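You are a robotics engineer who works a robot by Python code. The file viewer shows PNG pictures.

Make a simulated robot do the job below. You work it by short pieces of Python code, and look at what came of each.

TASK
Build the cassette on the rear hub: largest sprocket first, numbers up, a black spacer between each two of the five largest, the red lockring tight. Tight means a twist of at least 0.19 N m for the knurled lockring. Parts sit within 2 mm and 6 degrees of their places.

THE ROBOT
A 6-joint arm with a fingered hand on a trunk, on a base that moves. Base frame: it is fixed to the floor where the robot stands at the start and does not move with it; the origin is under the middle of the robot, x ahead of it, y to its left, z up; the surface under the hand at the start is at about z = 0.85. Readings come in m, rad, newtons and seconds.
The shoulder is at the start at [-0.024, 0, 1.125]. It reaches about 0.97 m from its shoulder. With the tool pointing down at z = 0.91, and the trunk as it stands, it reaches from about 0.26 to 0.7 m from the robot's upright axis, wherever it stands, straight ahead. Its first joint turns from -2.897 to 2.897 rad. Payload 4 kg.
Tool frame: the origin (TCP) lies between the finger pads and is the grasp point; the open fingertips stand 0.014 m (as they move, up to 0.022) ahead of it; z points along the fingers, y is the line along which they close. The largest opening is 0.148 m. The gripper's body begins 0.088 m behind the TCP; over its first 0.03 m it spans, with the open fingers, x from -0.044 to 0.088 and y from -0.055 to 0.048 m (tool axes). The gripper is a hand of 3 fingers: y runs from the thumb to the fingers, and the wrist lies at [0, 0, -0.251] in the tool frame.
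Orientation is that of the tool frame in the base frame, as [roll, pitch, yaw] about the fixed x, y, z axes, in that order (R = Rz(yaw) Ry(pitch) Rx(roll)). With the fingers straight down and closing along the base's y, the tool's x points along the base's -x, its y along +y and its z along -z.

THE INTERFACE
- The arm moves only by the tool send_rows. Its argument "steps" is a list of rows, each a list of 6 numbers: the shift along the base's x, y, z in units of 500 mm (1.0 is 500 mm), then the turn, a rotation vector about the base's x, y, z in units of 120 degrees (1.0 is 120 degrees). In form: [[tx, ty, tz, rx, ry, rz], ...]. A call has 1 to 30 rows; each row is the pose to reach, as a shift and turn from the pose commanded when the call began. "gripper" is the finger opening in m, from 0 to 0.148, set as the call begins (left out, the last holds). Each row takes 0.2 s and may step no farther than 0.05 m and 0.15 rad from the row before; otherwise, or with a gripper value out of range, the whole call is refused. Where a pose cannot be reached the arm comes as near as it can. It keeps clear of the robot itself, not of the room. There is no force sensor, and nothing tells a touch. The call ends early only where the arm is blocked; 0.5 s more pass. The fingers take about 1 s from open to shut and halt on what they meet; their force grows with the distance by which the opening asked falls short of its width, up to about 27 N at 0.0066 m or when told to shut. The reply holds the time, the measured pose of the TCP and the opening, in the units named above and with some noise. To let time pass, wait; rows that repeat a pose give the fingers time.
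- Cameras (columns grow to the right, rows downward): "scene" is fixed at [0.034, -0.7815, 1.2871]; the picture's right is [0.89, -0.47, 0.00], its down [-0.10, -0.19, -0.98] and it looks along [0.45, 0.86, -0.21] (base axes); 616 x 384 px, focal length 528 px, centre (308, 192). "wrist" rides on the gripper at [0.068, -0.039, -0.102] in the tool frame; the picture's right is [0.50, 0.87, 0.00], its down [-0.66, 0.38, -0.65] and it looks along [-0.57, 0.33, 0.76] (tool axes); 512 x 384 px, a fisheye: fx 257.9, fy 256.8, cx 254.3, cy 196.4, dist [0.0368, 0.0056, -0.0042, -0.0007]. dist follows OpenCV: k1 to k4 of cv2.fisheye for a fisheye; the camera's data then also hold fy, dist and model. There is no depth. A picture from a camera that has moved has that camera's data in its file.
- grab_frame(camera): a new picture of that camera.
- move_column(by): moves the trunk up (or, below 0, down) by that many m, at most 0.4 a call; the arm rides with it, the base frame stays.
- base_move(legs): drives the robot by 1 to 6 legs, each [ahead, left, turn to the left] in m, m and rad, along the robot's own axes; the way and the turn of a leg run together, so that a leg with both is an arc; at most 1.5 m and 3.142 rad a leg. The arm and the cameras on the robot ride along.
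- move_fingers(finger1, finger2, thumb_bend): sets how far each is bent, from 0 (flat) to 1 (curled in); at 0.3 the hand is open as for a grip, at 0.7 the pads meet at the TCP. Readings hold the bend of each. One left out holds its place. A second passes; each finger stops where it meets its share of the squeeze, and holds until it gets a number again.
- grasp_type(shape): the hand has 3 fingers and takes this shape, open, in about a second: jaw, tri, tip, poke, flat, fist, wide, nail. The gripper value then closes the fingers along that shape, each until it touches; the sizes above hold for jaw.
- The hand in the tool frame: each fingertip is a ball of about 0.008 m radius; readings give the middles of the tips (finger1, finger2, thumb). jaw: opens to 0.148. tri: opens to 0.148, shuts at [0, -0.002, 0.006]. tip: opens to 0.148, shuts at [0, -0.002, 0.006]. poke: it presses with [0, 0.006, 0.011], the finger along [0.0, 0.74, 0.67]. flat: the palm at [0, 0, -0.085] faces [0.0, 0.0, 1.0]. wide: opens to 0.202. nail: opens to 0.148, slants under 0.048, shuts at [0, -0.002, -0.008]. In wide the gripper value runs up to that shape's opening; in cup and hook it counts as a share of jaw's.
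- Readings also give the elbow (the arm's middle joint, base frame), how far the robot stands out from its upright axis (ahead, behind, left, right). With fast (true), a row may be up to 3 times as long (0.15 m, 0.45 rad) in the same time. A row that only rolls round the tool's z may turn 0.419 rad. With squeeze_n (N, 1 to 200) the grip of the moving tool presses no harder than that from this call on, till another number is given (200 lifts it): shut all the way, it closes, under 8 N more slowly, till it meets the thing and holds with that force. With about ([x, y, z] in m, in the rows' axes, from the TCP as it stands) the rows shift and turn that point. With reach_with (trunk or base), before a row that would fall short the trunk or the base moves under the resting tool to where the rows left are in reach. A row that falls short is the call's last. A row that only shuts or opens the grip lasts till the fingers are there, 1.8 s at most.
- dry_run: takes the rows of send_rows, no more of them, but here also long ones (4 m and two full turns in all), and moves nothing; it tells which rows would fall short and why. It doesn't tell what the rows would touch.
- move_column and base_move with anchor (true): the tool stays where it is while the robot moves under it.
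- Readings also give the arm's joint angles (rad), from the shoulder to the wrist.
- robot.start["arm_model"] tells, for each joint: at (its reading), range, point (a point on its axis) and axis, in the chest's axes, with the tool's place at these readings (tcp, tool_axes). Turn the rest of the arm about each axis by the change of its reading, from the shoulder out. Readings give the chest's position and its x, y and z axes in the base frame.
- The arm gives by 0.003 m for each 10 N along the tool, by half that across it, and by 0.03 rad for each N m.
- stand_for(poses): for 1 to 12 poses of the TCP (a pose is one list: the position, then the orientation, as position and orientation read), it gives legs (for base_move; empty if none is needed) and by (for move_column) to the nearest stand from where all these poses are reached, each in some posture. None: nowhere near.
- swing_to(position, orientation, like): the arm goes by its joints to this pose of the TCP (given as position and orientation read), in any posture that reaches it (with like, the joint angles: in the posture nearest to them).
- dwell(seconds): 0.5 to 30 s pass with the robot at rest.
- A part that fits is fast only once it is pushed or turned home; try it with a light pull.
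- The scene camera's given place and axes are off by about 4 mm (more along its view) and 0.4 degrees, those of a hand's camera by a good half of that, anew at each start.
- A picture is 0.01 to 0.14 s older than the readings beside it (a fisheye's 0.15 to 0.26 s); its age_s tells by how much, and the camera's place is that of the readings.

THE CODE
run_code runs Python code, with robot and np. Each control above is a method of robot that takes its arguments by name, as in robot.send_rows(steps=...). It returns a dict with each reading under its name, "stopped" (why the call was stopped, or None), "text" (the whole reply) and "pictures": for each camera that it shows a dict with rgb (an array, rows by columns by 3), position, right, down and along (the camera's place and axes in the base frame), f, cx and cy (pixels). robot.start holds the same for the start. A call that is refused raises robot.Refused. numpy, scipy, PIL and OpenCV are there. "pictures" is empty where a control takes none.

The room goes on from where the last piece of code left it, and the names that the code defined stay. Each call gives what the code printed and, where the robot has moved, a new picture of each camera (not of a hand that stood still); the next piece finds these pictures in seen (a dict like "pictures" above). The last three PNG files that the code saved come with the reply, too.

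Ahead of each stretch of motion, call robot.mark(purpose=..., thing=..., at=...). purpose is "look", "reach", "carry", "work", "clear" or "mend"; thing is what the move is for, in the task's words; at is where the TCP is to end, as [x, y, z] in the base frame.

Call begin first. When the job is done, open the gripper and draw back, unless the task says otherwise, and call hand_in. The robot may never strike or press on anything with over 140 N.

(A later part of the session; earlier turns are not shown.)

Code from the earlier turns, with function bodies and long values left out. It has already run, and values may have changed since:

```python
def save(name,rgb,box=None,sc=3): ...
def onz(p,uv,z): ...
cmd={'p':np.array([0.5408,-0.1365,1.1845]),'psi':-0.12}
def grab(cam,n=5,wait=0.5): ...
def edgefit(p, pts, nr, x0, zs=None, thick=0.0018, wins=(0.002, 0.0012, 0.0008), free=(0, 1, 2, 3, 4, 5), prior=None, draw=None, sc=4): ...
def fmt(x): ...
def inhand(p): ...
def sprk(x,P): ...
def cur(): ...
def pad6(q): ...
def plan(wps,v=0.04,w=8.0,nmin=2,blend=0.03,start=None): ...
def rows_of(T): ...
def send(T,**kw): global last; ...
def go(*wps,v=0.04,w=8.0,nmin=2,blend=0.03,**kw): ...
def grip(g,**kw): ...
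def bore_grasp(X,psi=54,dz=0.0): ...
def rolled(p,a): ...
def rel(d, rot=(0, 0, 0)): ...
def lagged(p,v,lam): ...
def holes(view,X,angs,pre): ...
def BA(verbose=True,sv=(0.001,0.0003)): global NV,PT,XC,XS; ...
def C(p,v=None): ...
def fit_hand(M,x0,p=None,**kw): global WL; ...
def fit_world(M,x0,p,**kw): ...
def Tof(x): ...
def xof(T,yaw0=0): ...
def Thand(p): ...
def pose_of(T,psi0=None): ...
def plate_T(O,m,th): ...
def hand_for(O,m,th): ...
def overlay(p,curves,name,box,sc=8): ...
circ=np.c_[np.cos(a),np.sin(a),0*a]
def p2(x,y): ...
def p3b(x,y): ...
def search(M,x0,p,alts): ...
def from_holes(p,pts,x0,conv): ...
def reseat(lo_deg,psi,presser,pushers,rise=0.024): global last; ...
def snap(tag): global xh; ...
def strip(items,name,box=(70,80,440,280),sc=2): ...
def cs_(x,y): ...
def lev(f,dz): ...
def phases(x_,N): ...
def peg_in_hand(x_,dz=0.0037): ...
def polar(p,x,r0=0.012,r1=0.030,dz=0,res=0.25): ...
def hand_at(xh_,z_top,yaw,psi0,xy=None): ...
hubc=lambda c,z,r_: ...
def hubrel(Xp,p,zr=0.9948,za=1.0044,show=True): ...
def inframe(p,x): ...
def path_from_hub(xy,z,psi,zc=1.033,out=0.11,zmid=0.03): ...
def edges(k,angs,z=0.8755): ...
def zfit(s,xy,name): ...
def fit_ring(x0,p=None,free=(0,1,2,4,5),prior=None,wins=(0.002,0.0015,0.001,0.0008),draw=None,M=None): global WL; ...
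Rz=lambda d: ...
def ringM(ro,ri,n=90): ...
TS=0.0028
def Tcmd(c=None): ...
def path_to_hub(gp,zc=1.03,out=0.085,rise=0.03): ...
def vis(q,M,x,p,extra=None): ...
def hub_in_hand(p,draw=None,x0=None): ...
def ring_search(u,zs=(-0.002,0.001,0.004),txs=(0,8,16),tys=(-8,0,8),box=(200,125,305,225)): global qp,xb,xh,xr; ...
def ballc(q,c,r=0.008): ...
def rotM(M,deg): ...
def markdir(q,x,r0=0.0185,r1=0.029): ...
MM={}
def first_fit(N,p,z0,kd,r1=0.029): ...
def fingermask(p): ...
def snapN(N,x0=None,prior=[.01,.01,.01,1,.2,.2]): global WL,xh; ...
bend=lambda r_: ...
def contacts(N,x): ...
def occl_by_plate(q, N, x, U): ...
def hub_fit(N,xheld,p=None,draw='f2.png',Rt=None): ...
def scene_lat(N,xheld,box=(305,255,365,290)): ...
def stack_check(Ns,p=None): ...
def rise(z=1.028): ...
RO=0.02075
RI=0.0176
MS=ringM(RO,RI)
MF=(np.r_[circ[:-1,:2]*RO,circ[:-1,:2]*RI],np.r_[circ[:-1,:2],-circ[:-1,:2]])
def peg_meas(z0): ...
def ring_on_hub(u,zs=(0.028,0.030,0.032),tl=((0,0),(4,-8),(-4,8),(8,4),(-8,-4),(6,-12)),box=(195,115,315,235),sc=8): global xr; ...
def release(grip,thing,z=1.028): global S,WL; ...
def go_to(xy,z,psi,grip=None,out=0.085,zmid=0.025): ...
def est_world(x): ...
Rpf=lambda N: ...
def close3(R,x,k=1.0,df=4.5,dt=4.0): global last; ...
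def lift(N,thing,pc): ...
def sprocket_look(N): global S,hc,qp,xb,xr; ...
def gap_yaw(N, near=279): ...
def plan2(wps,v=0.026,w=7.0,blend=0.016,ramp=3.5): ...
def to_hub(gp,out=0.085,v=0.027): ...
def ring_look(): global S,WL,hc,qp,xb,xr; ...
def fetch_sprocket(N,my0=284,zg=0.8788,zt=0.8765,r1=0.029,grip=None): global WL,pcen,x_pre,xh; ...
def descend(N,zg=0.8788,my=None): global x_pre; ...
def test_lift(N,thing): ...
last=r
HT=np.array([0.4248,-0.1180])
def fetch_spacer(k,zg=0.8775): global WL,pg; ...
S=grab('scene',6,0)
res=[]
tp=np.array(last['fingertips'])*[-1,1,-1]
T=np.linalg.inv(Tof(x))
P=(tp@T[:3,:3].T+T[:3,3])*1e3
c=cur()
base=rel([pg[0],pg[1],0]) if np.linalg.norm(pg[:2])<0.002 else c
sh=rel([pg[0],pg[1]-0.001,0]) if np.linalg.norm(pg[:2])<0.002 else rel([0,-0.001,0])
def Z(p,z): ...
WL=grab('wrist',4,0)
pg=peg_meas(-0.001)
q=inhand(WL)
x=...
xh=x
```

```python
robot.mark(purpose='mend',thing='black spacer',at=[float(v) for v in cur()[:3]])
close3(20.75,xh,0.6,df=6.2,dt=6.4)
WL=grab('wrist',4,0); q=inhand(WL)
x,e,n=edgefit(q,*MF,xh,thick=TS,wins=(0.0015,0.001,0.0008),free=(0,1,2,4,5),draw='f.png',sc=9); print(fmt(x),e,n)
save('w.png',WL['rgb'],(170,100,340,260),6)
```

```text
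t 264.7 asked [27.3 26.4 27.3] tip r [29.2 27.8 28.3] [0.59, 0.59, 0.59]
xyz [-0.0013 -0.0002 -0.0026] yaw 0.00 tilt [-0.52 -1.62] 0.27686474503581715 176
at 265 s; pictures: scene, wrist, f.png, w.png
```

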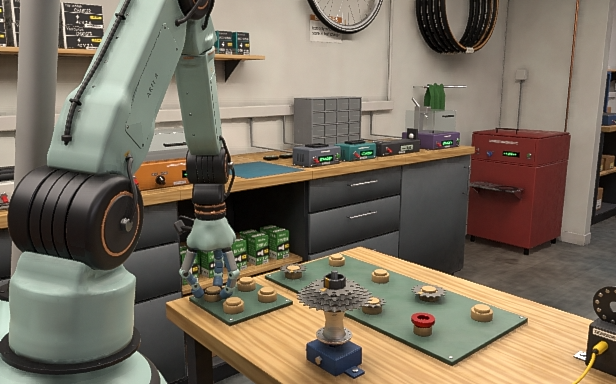

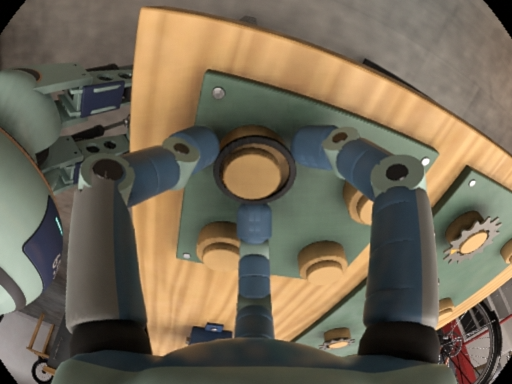

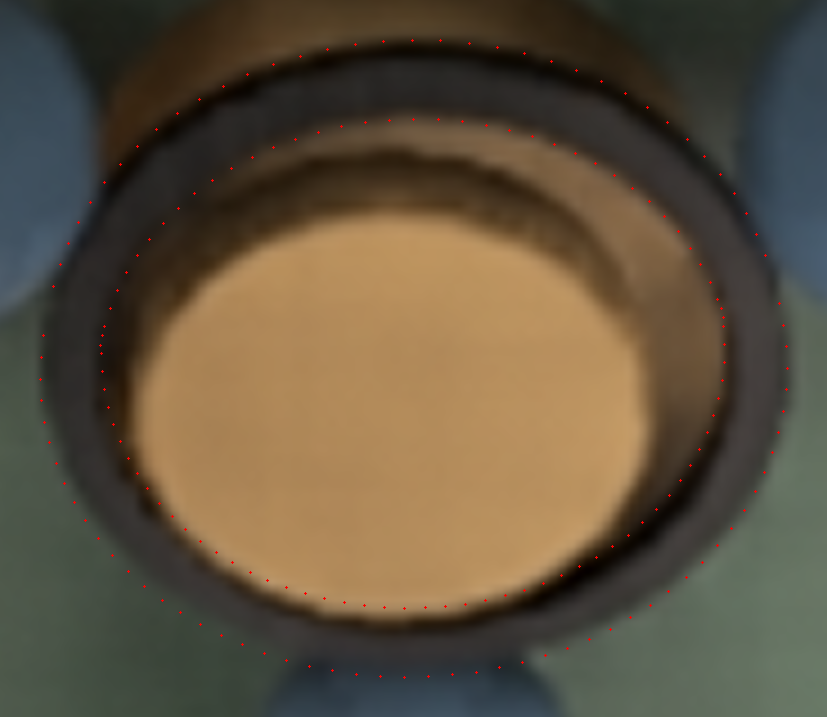

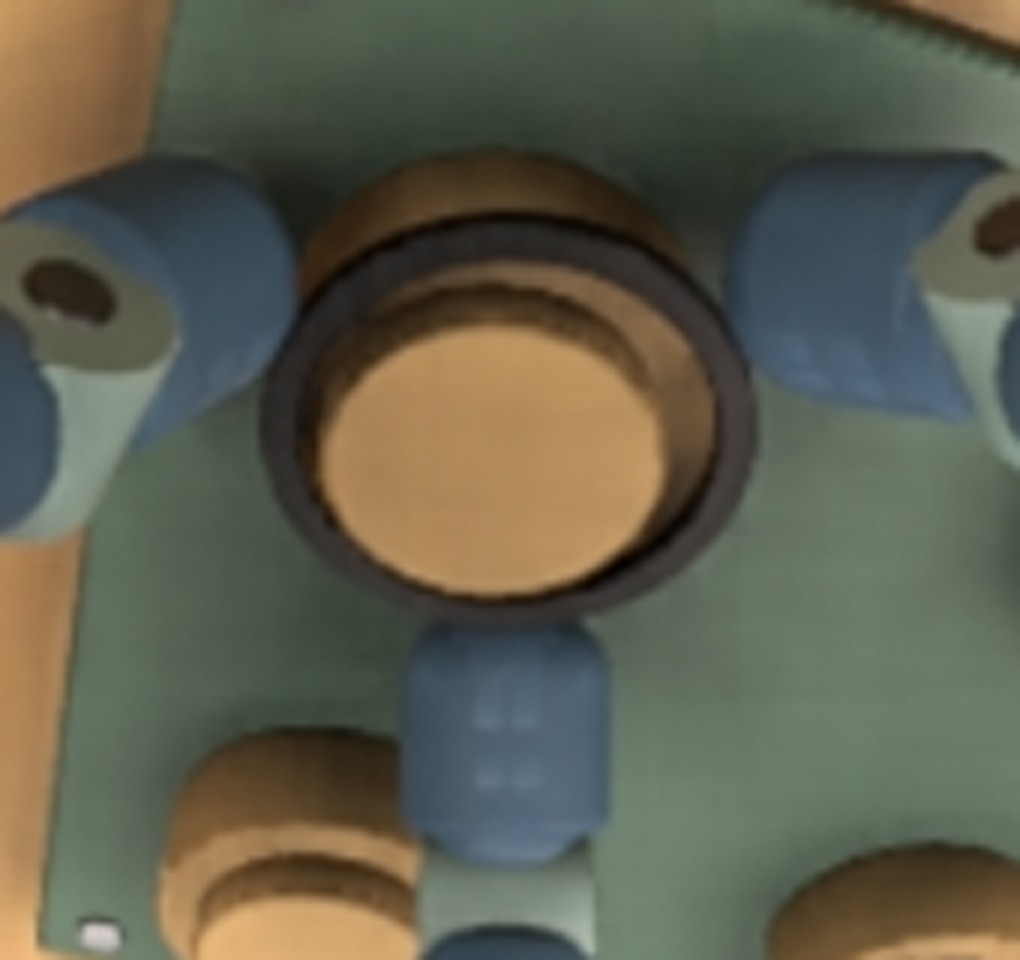

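```python
g=cur(); robot.mark(purpose='carry',thing='black spacer',at=[float(HT[0]),float(HT[1]),1.0])
send([g+[0,0,z,0,0,0] for z in (0.001,0.003,0.006,0.009,0.010,0.010,0.010)])
WL=grab('wrist',4,0); q=inhand(WL)
x,e,n=edgefit(q,*MF,x,thick=TS,wins=(0.0015,0.001,0.0008),free=(0,1,2,4,5),draw='f.png',sc=9); print(fmt(x),e,n)
x,e,n=edgefit(q,*MS,x,thick=TS,wins=(0.001,0.0008),free=(0,1,2,4,5)); print(fmt(x),e,n)
save('w.png',WL['rgb'],(170,100,340,260),6)
```

```text
t 266.3 n 7 cmd [  0.3284   0.1977   0.8903 -91.277    0.       0.    ] | pos [0.33, 0.1961, 0.8898] psi -90.96 w 0.0345 q7 1.086
  tip r [28.  26.4 28.3] z [6.1 5.9 6.5] [0.59, 0.6, 0.59]
xyz [-0.0016 -0.0007 -0.0035] yaw 0.00 tilt [-0.31  0.56] 0.19859404550642462 177
xyz [-0.0015 -0.0007 -0.0036] yaw 0.00 tilt [-0.1   0.51] 0.1681250855379744 136
at 266 s; pictures: scene, wrist, f.png, w.png
```

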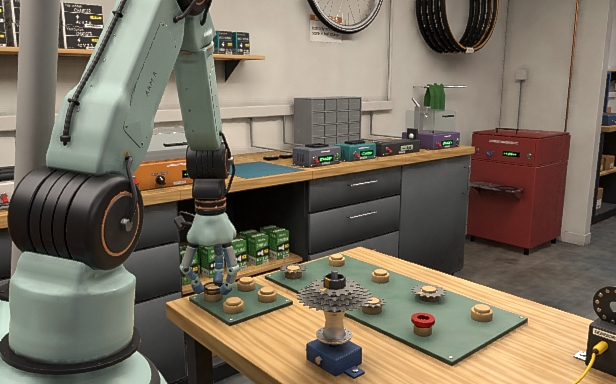

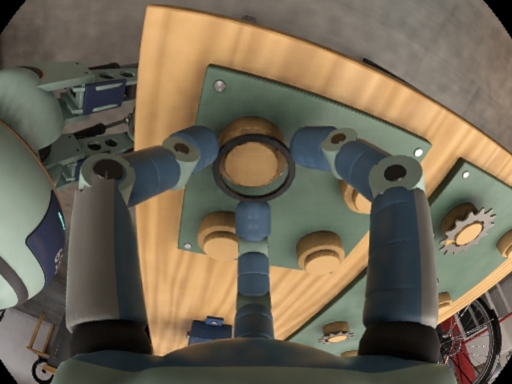

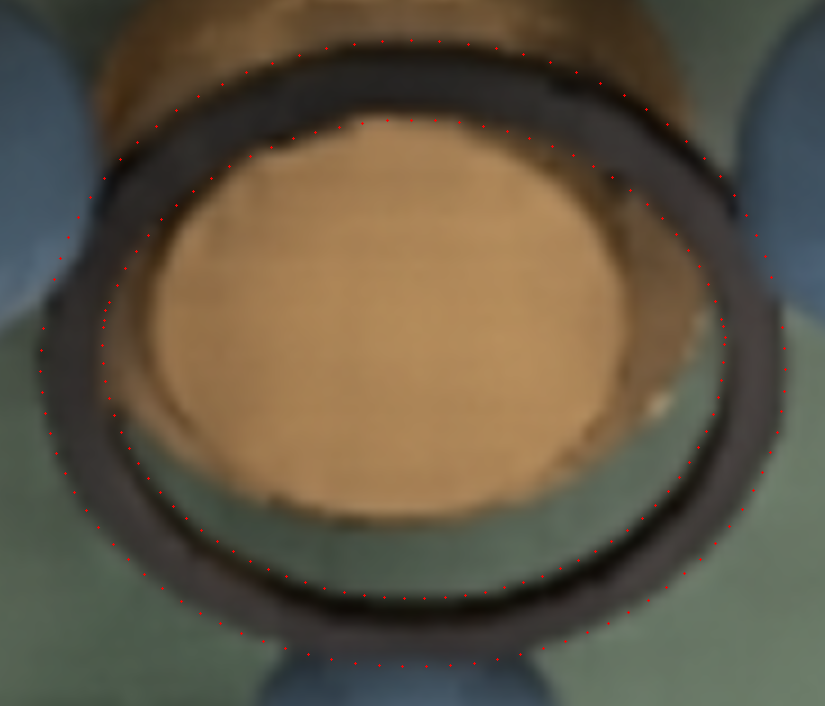

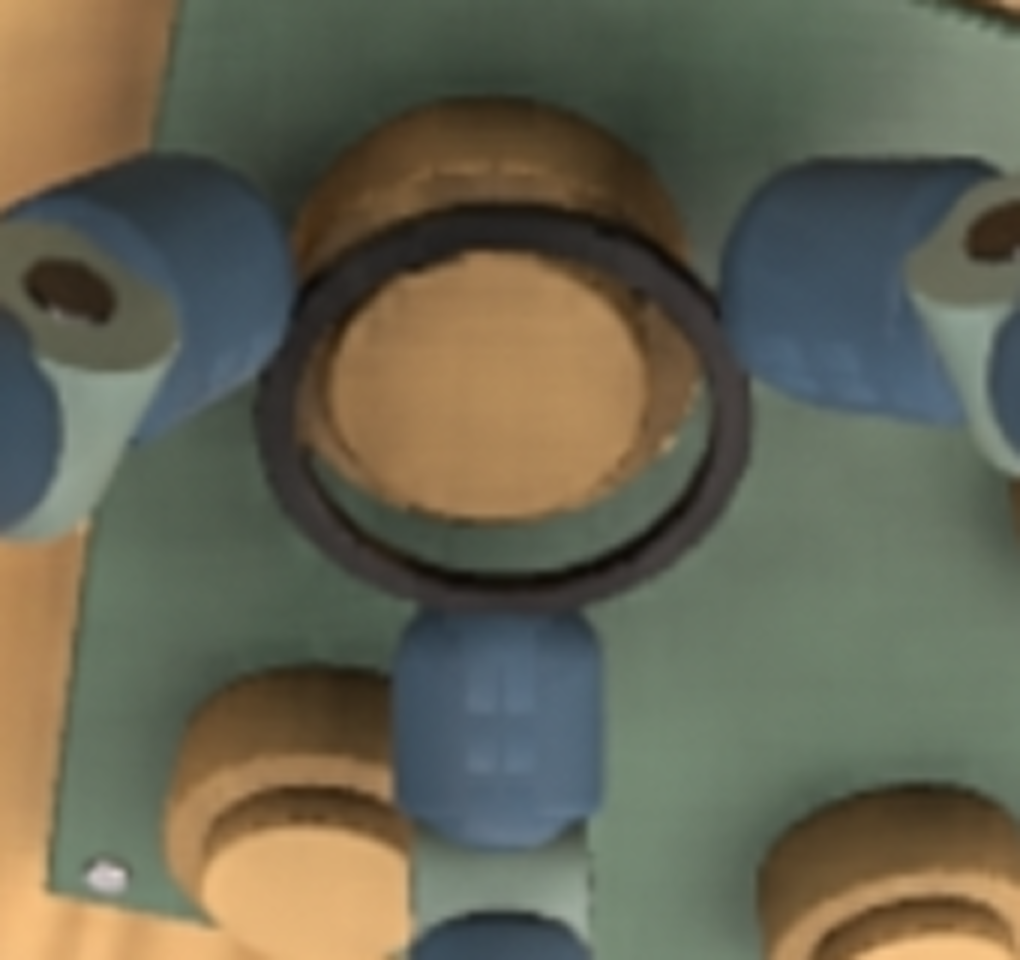

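```python
xh=x.copy(); xh[4:]=0
gp=hand_at(xh,0.9935+0.0028+0.0028,cmd['psi'],cmd['psi'],HT); print(gp)
robot.mark(purpose='carry',thing='black spacer',at=[float(v) for v in gp[:3]])
to_hub(gp,out=0.10,v=0.025)
ring_look()
```

```text
[  0.42546232  -0.11952097   1.00268009 -91.27704318   0.
   0.        ]
[[  0.3284   0.1977   0.893  -91.277 ]
 [  0.3284   0.1977   0.9011 -91.277 ]
 [  0.329    0.1958   0.9144 -91.277 ]
 [  0.3332   0.182    0.9262 -91.277 ]
 [  0.3396   0.161    0.9368 -91.277 ]
 [  0.4121  -0.0758   1.03   -91.277 ]
 [  0.4192  -0.0991   1.03   -91.277 ]
 [  0.4245  -0.1165   1.0262 -91.277 ]
 [  0.4255  -0.1195   1.0135 -91.277 ]
 [  0.4255  -0.1195   1.0054 -91.277 ]
 [  0.4255  -0.1195   1.0027 -91.277 ]]
t 271.0 n 23 cmd [  0.4255  -0.1195   1.0027 -91.277    0.       0.    ] | pos [0.4267, -0.1206, 1.0021] psi -90.96 w 0.0345 q7 -0.103
  tip r [28.  25.9 28.3] z [6.1 6.4 6.5] [0.59, 0.6, 0.59]
  ring in hand xyz [-0.0016 -0.0005 -0.0036] yaw 0.00 tilt [0. 0.] 0.21 135
  28T xyz [-0.0016 -0.0009 -0.0373] yaw -74.70 tilt [0.04 0.48] 0.3 235 | dz vs cmd 1.5 dxy [-0.99 -1.64]
  rim [-0.66 -0.03] 0.11 axle [-0.56  0.16] 4.51 0.07
  part-hub [0.4  0.17] top over rim 4.1 tilt [-0.04 -0.48] key off 76.3
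at 271 s; pictures: scene, wrist, s.png, w.png
```

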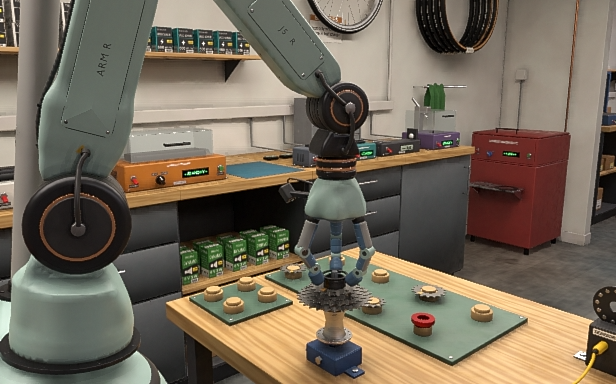

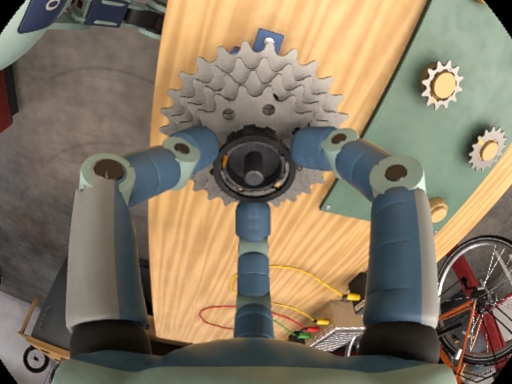

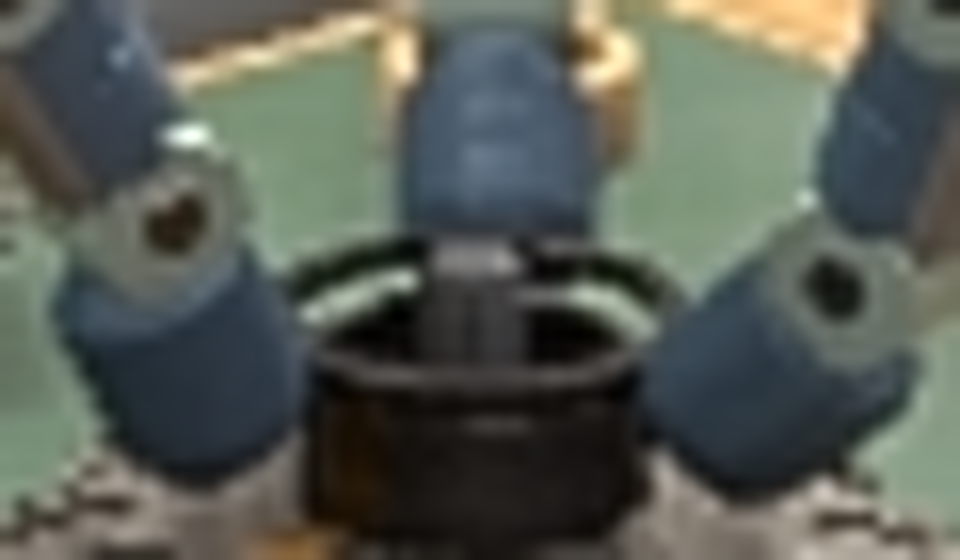

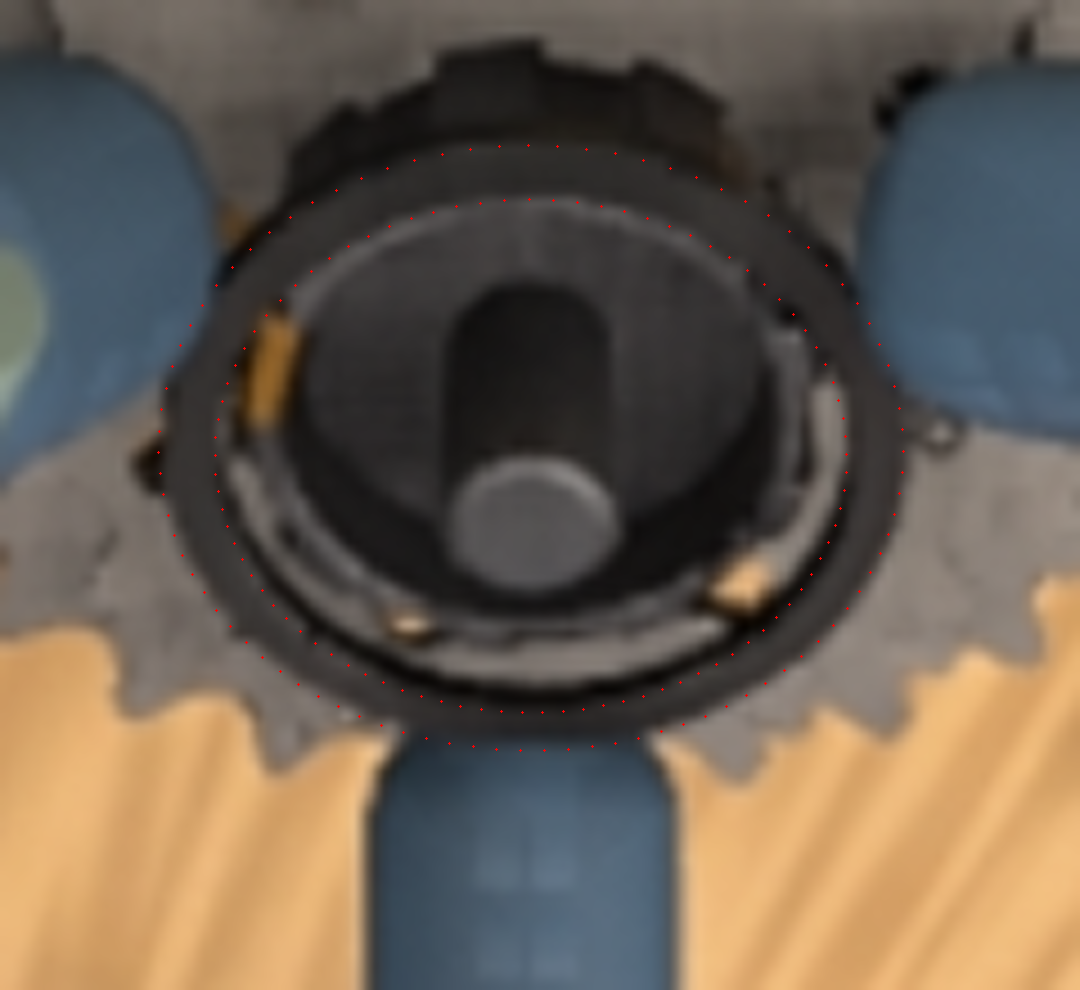

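```python
xh[:2]=[-0.0016,-0.0005]
g=rel([-0.00055,-0.00055,0])
send([g,g,g])
ring_look()
```

```text
t 271.7 n 3 cmd [  0.4249  -0.119    1.0027 -91.277    0.       0.    ] | pos [0.4255, -0.1197, 1.0031] psi -90.96 w 0.0345 q7 -0.101
  tip r [28.  25.9 28.3] z [6.1 6.4 6.5] [0.59, 0.6, 0.59]
  ring in hand xyz [-0.0014 -0.0003 -0.0036] yaw 0.00 tilt [0. 0.] 0.37 136
  28T xyz [-0.0011  0.0001 -0.0377] yaw -74.74 tilt [-0.28  0.31] 0.27 227 | dz vs cmd 1.11 dxy [-1.04 -1.14]
  rim [-0.44 -0.1 ] 0.09 axle [-0.27  0.07] 4.54 0.09
  part-hub [-0.35 -0.8 ] top over rim 4.48 tilt [ 0.28 -0.31] key off 76.34
at 272 s; pictures: scene, wrist, s.png, w.png
```

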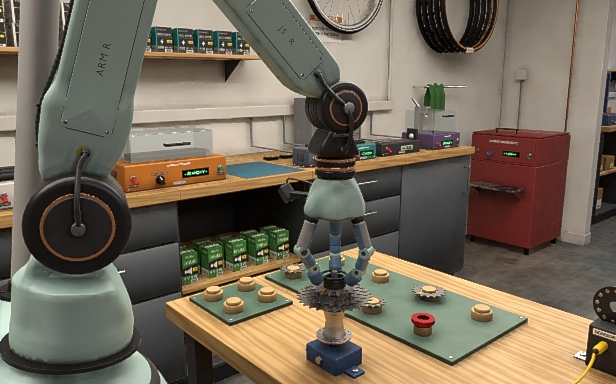

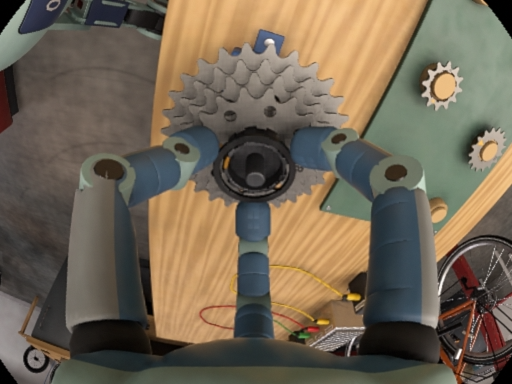

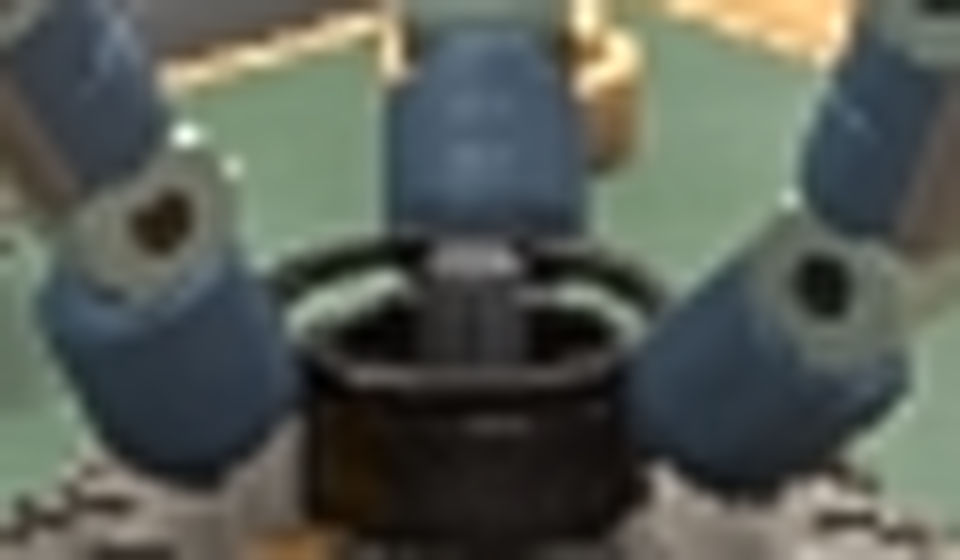

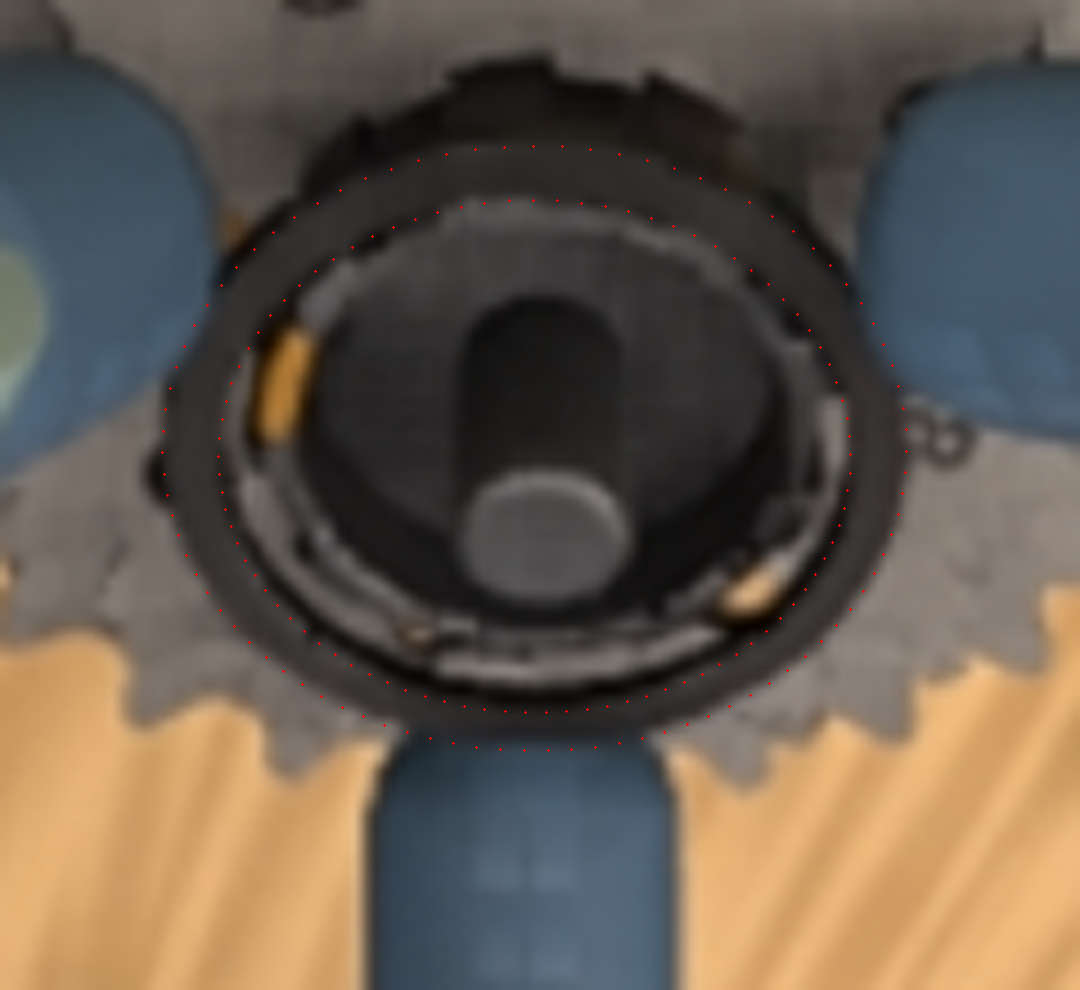

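```python
g=rel([0.00005,0.0003,0])
send([g+[0,0,-z,0,0,0] for z in (0.0006,0.0012,0.0018,0.0024,0.003,0.0036,0.0036,0.0036)])
ring_look()
x=fit_ring(xh,WL,wins=(0.0015,0.001,0.0008))
```

```text
t 273.4 n 8 cmd [  0.4252  -0.119    0.9991 -91.277    0.       0.    ] | pos [0.4245, -0.12, 0.9994] psi -90.96 w 0.0345 q7 -0.101
  tip r [28.  26.7 28.3] z [6.1 6.1 6.5] [0.59, 0.6, 0.59]
  ring in hand xyz [-0.001   0.0001 -0.0036] yaw 0.00 tilt [0. 0.] 0.44 135
  28T xyz [-0.0013 -0.     -0.0344] yaw -74.68 tilt [-0.21  0.49] 0.27 232 | dz vs cmd 0.81 dxy [-1.26 -1.03]
  rim [-0.56 -0.11] 0.09 axle [-0.51  0.01] 4.57 0.09
  part-hub [ 0.02 -0.52] top over rim 1.19 tilt [ 0.21 -0.49] key off 76.28
  ring in hand xyz [-0.0003  0.0005 -0.0044] yaw 0.00 tilt [-0.56  0.97] 0.25 135
at 273 s; pictures: scene, wrist, s.png, w.png
```

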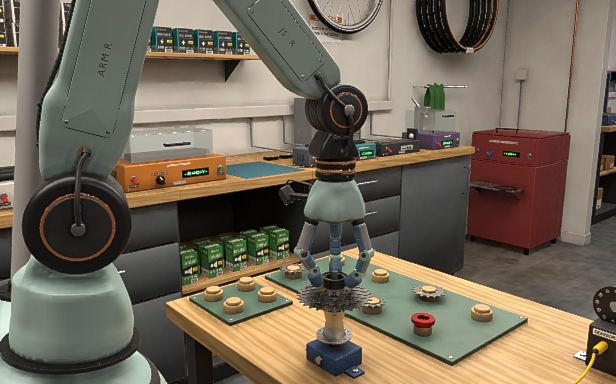

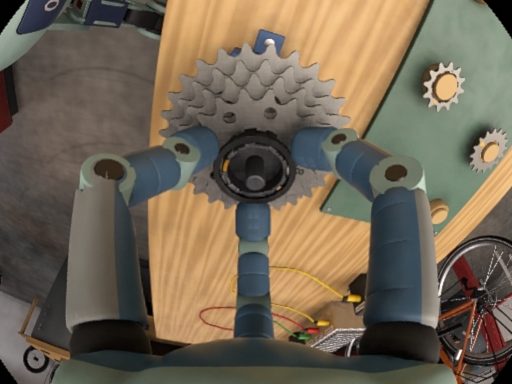

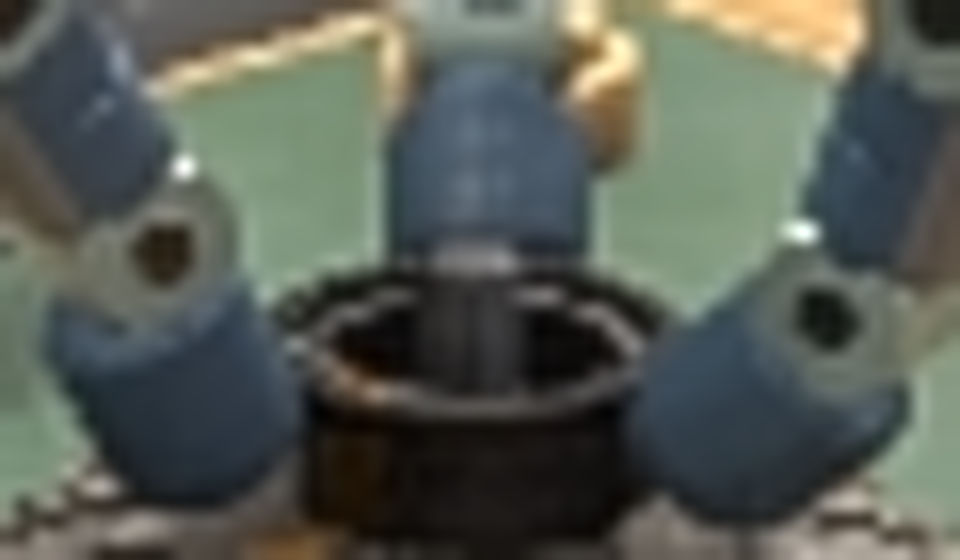

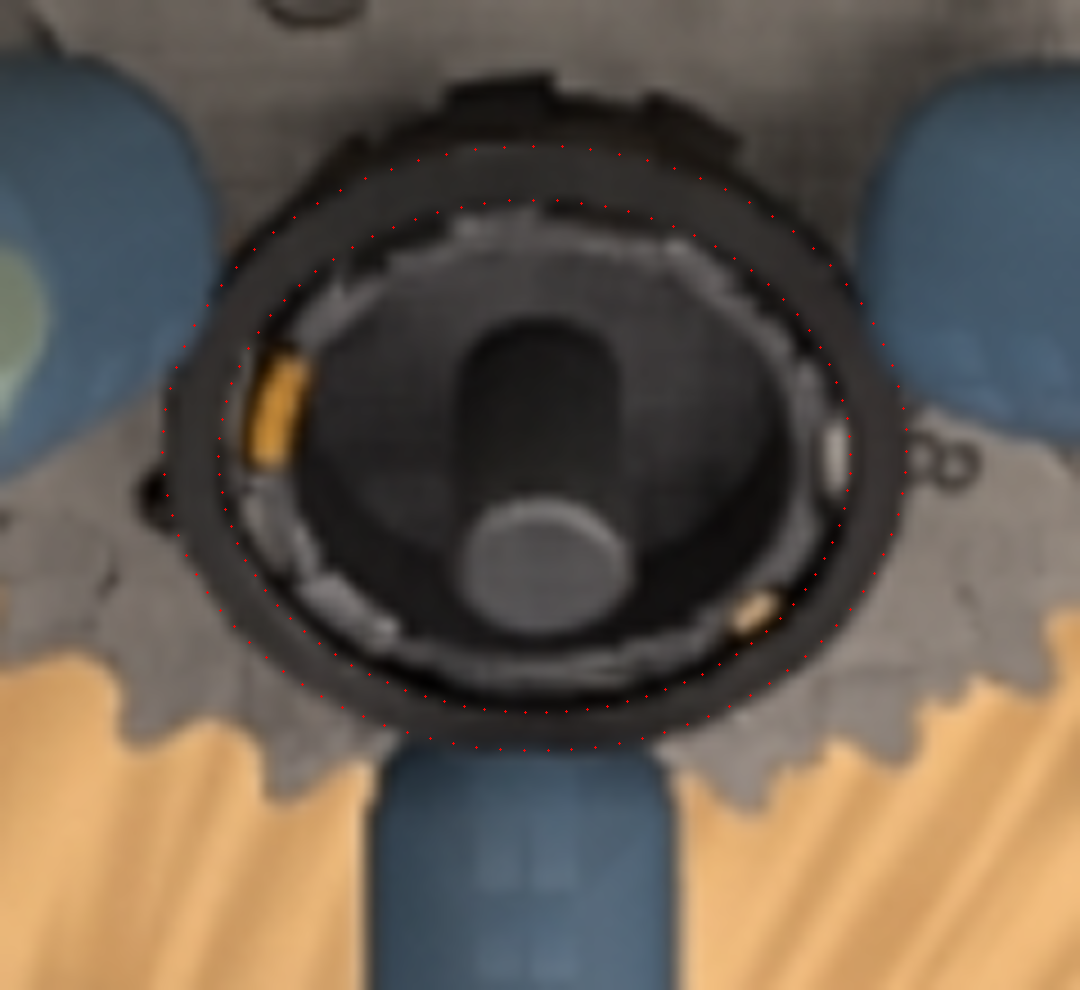

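```python
g=cur()
send([g+[0,0,-z,0,0,0] for z in (0.001,0.0022,0.0034,0.0044,0.005,0.005)])
release(0.058,'black spacer')
xb,qp=stack_check([(24,0.0046),(21,0.0093),(18,0.014)])
for z in (0.0168,):
    x0=np.array([0,0,z,0,0,0.]); x,e,n=edgefit(qp,*vis(qp,MS,x0,WL),x0,thick=TS,wins=(0.0015,0.001),free=(0,1,2),prior=[.0005,.0005,.003,1,1,1]); print(fmt(x),e,n)
overlay(qp,[(sprk(x0,circ*RO),(255,0,0))],'o.png',np.array([195,60,315,180]),9)
```

```text
t 274.7 n 6 cmd [  0.4252  -0.119    0.9941 -91.277    0.       0.    ] | pos [0.4266, -0.1188, 0.995] psi -90.96 w 0.0344 q7 -0.101
  tip r [28.  27.7 28.3] z [6.1 6.3 6.5] [0.59, 0.6, 0.59]
t 276.7 n 5 cmd [  0.4262  -0.1189   1.028  -91.277    0.       0.    ] | pos [0.4263, -0.1205, 1.028] psi -90.96 w 0.0576 q7 -0.101
  tip r [37.  37.1 36.3] z [6.6 6.4 5.9] [0.55, 0.54, 0.54]
  28T xyz [-0.0007 -0.001  -0.0605] yaw -74.67 tilt [-0.23  0.46] 0.22 232
   24 xyz [0.0001 0.0002 0.0043] yaw 283.47 tilt [-0.33 -0.21] 0.19 196 key 192.19
   21 xyz [-0.0001 -0.      0.0102] yaw 283.31 tilt [-0.05  0.37] 0.19 177 key 192.03
   18 xyz [-0.0003  0.0003  0.0151] yaw 283.15 tilt [-0.53 -0.13] 0.14 155 key 191.87
xyz [-0.0005 -0.0003  0.018 ] yaw 0.00 tilt [0. 0.] 0.2646787926791949 136
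at 277 s; pictures: scene, wrist, s.png, f.png, o.png
```

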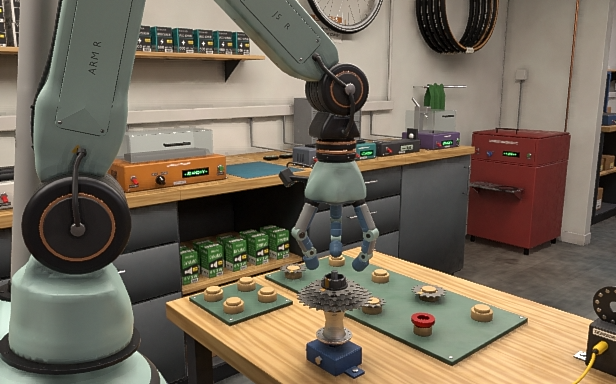

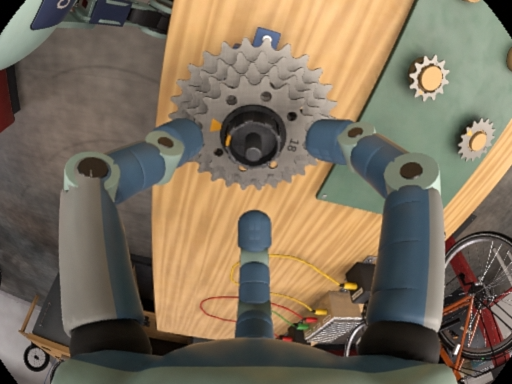

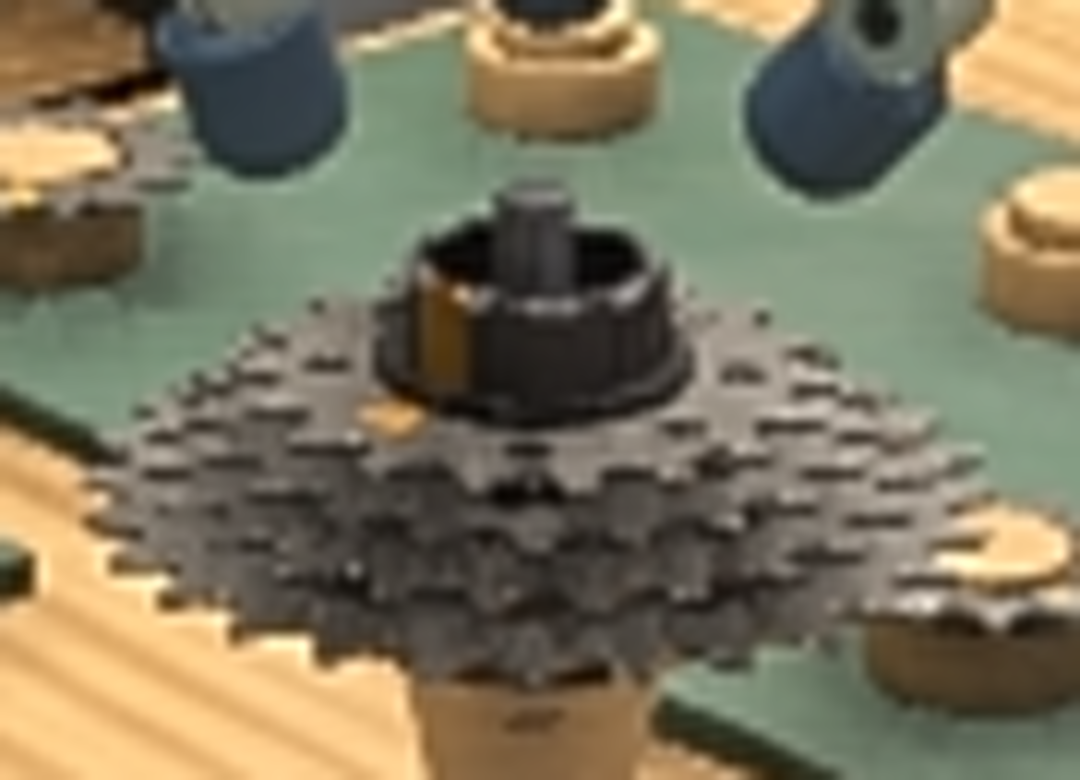

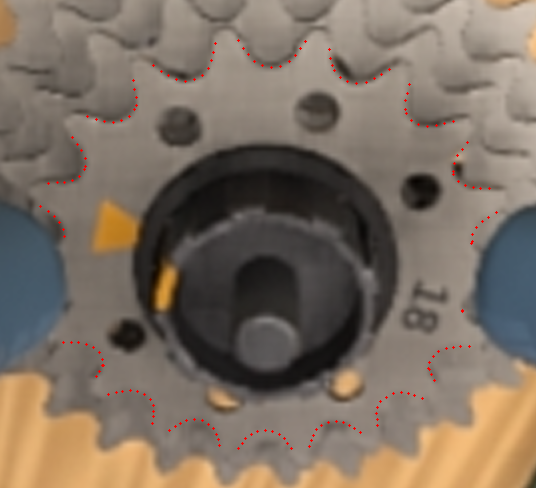

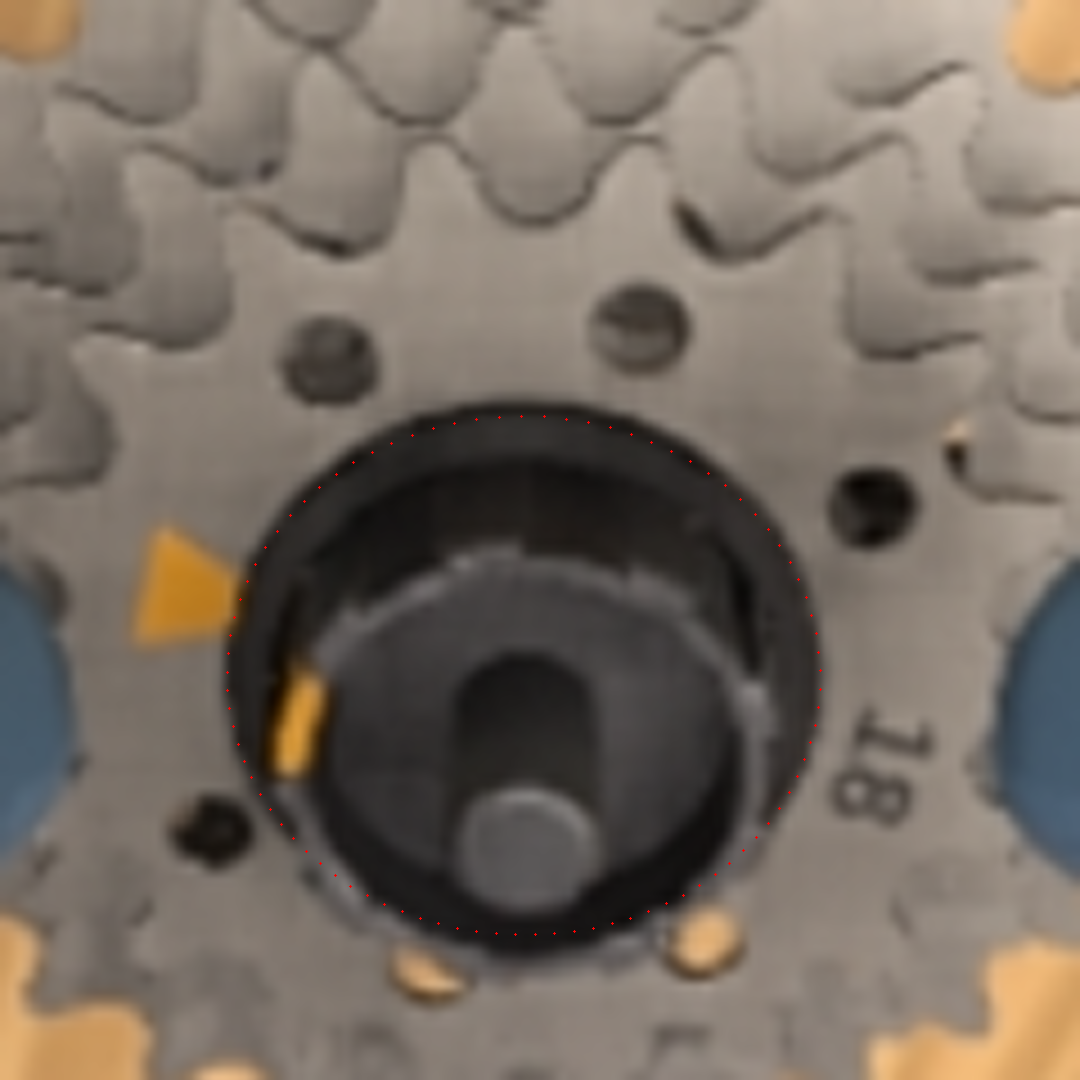

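```python
N=16
fetch_sprocket(16,my0=284,r1=0.027,grip=round((2*Rpf(16)+17)/1000,4))
print(gap_yaw(16,282))
edgefit(inhand(WL),*vis(inhand(WL),MM[16],xh,WL),xh,wins=(0.0008,),draw='f.png',sc=7)
```

```text
t 279.5 n 13 cmd [  0.712   -0.0074   0.9    -98.       0.       0.    ] | pos [0.7108, -0.0092, 0.8986] psi -97.84 w 0.0821 q7 0.269
  tip r [48.2 48.8 49.4] z [6.1 5.7 6.1] [0.48, 0.48, 0.48]
16 xyz [-0.0021  0.0014 -0.0221] yaw 282.96 tilt [-0.43  0.47] 0.13 173 mark world 184.96 phase 15.59 peg [-2.21  1.4 ] 13.82
  world [ 0.7132 -0.0064  0.8769]
285.58955732003903
at 280 s; pictures: scene, wrist, w.png, p.png, f.png
```

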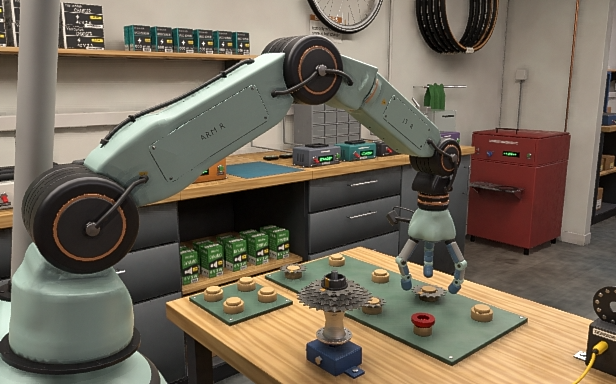

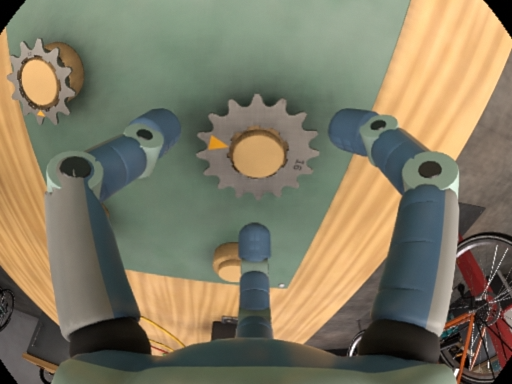

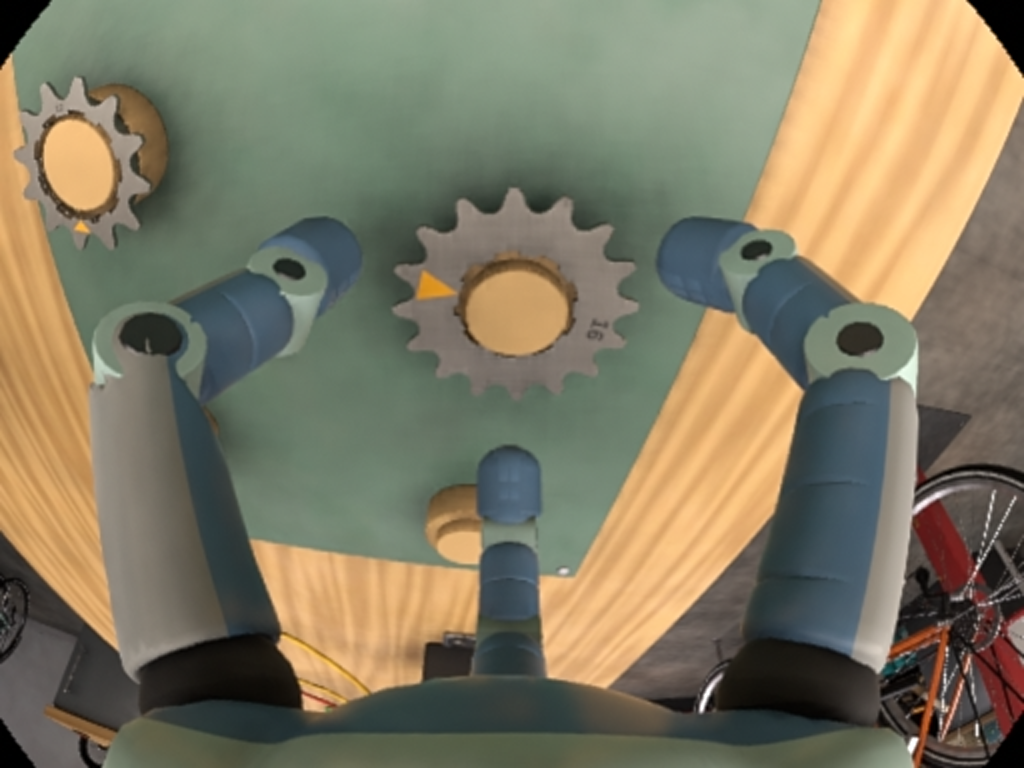

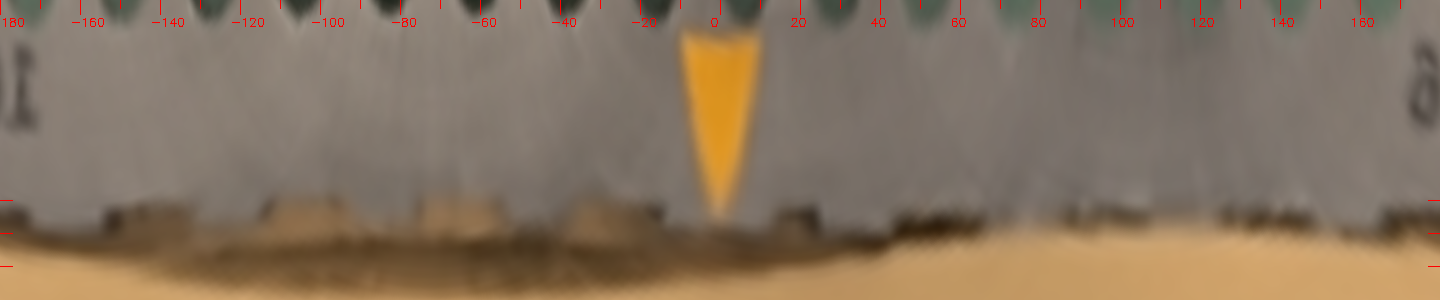

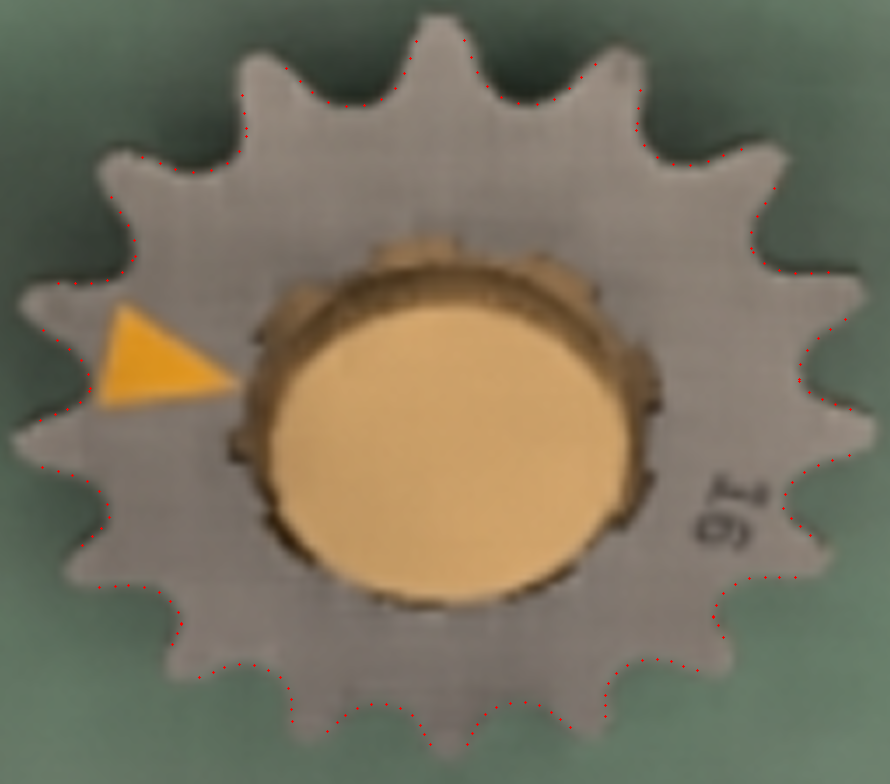

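```python
descend(16,0.8797)
pg=peg_meas(0.0)
```

```text
t 280.8 n 6 cmd [   0.7132   -0.0064    0.8797 -100.6268    0.        0.    ] | pos [0.7132, -0.007, 0.8806] psi -100.7 w 0.0821 q7 0.321
  tip r [48.2 48.8 49.4] z [6.1 5.7 6.1] [0.48, 0.48, 0.48]
  in hand xyz [ 0.0001 -0.0005 -0.0034] yaw 285.89 tilt [-0.22  0.48] 0.17 176
  r-Rp [16.  16.4 16.3] depth [1.2 0.1 1.1] off gap [-0.34  0.33 -0.03]
  peg in hand [ 0.81 -0.11] z -1.33 13.98 0.07
at 281 s; pictures: scene, wrist, f.png
```

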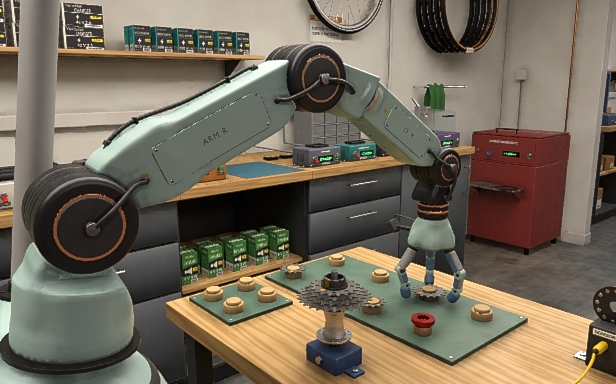

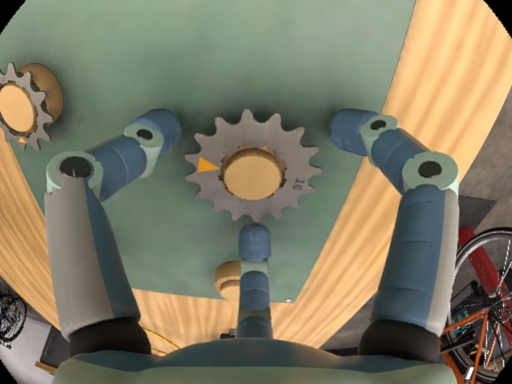

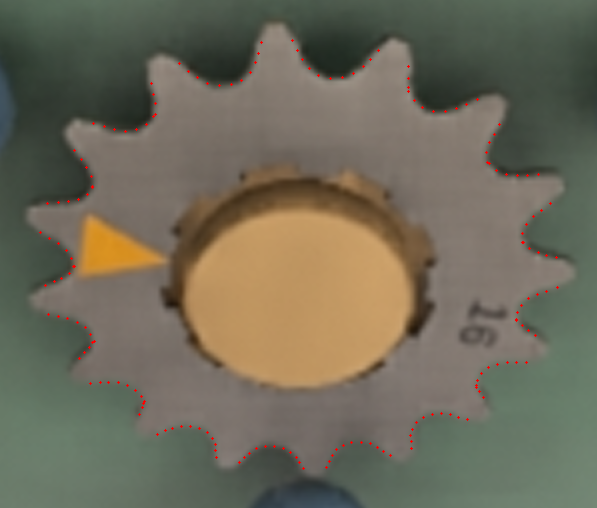

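```python
close3(Rpf(16),xh,1.0,df=8.0,dt=5.7)
snapN(16); contacts(16,xh)
save('w.png',WL['rgb'],(150,85,360,260),5)
```

```text
t 282.1 asked [40.2 40.4 38.8] tip r [41.9 42.  39.4] [0.52, 0.52, 0.53]
  in hand xyz [-0.0001  0.0013 -0.0035] yaw 285.93 tilt [-0.11  0.54] 0.18 169
  r-Rp [8.5 8.9 8.2] depth [1.6 0.7 1.3] off gap [-0.34  0.27  0.02]
at 282 s; pictures: scene, wrist, f.png, w.png
```

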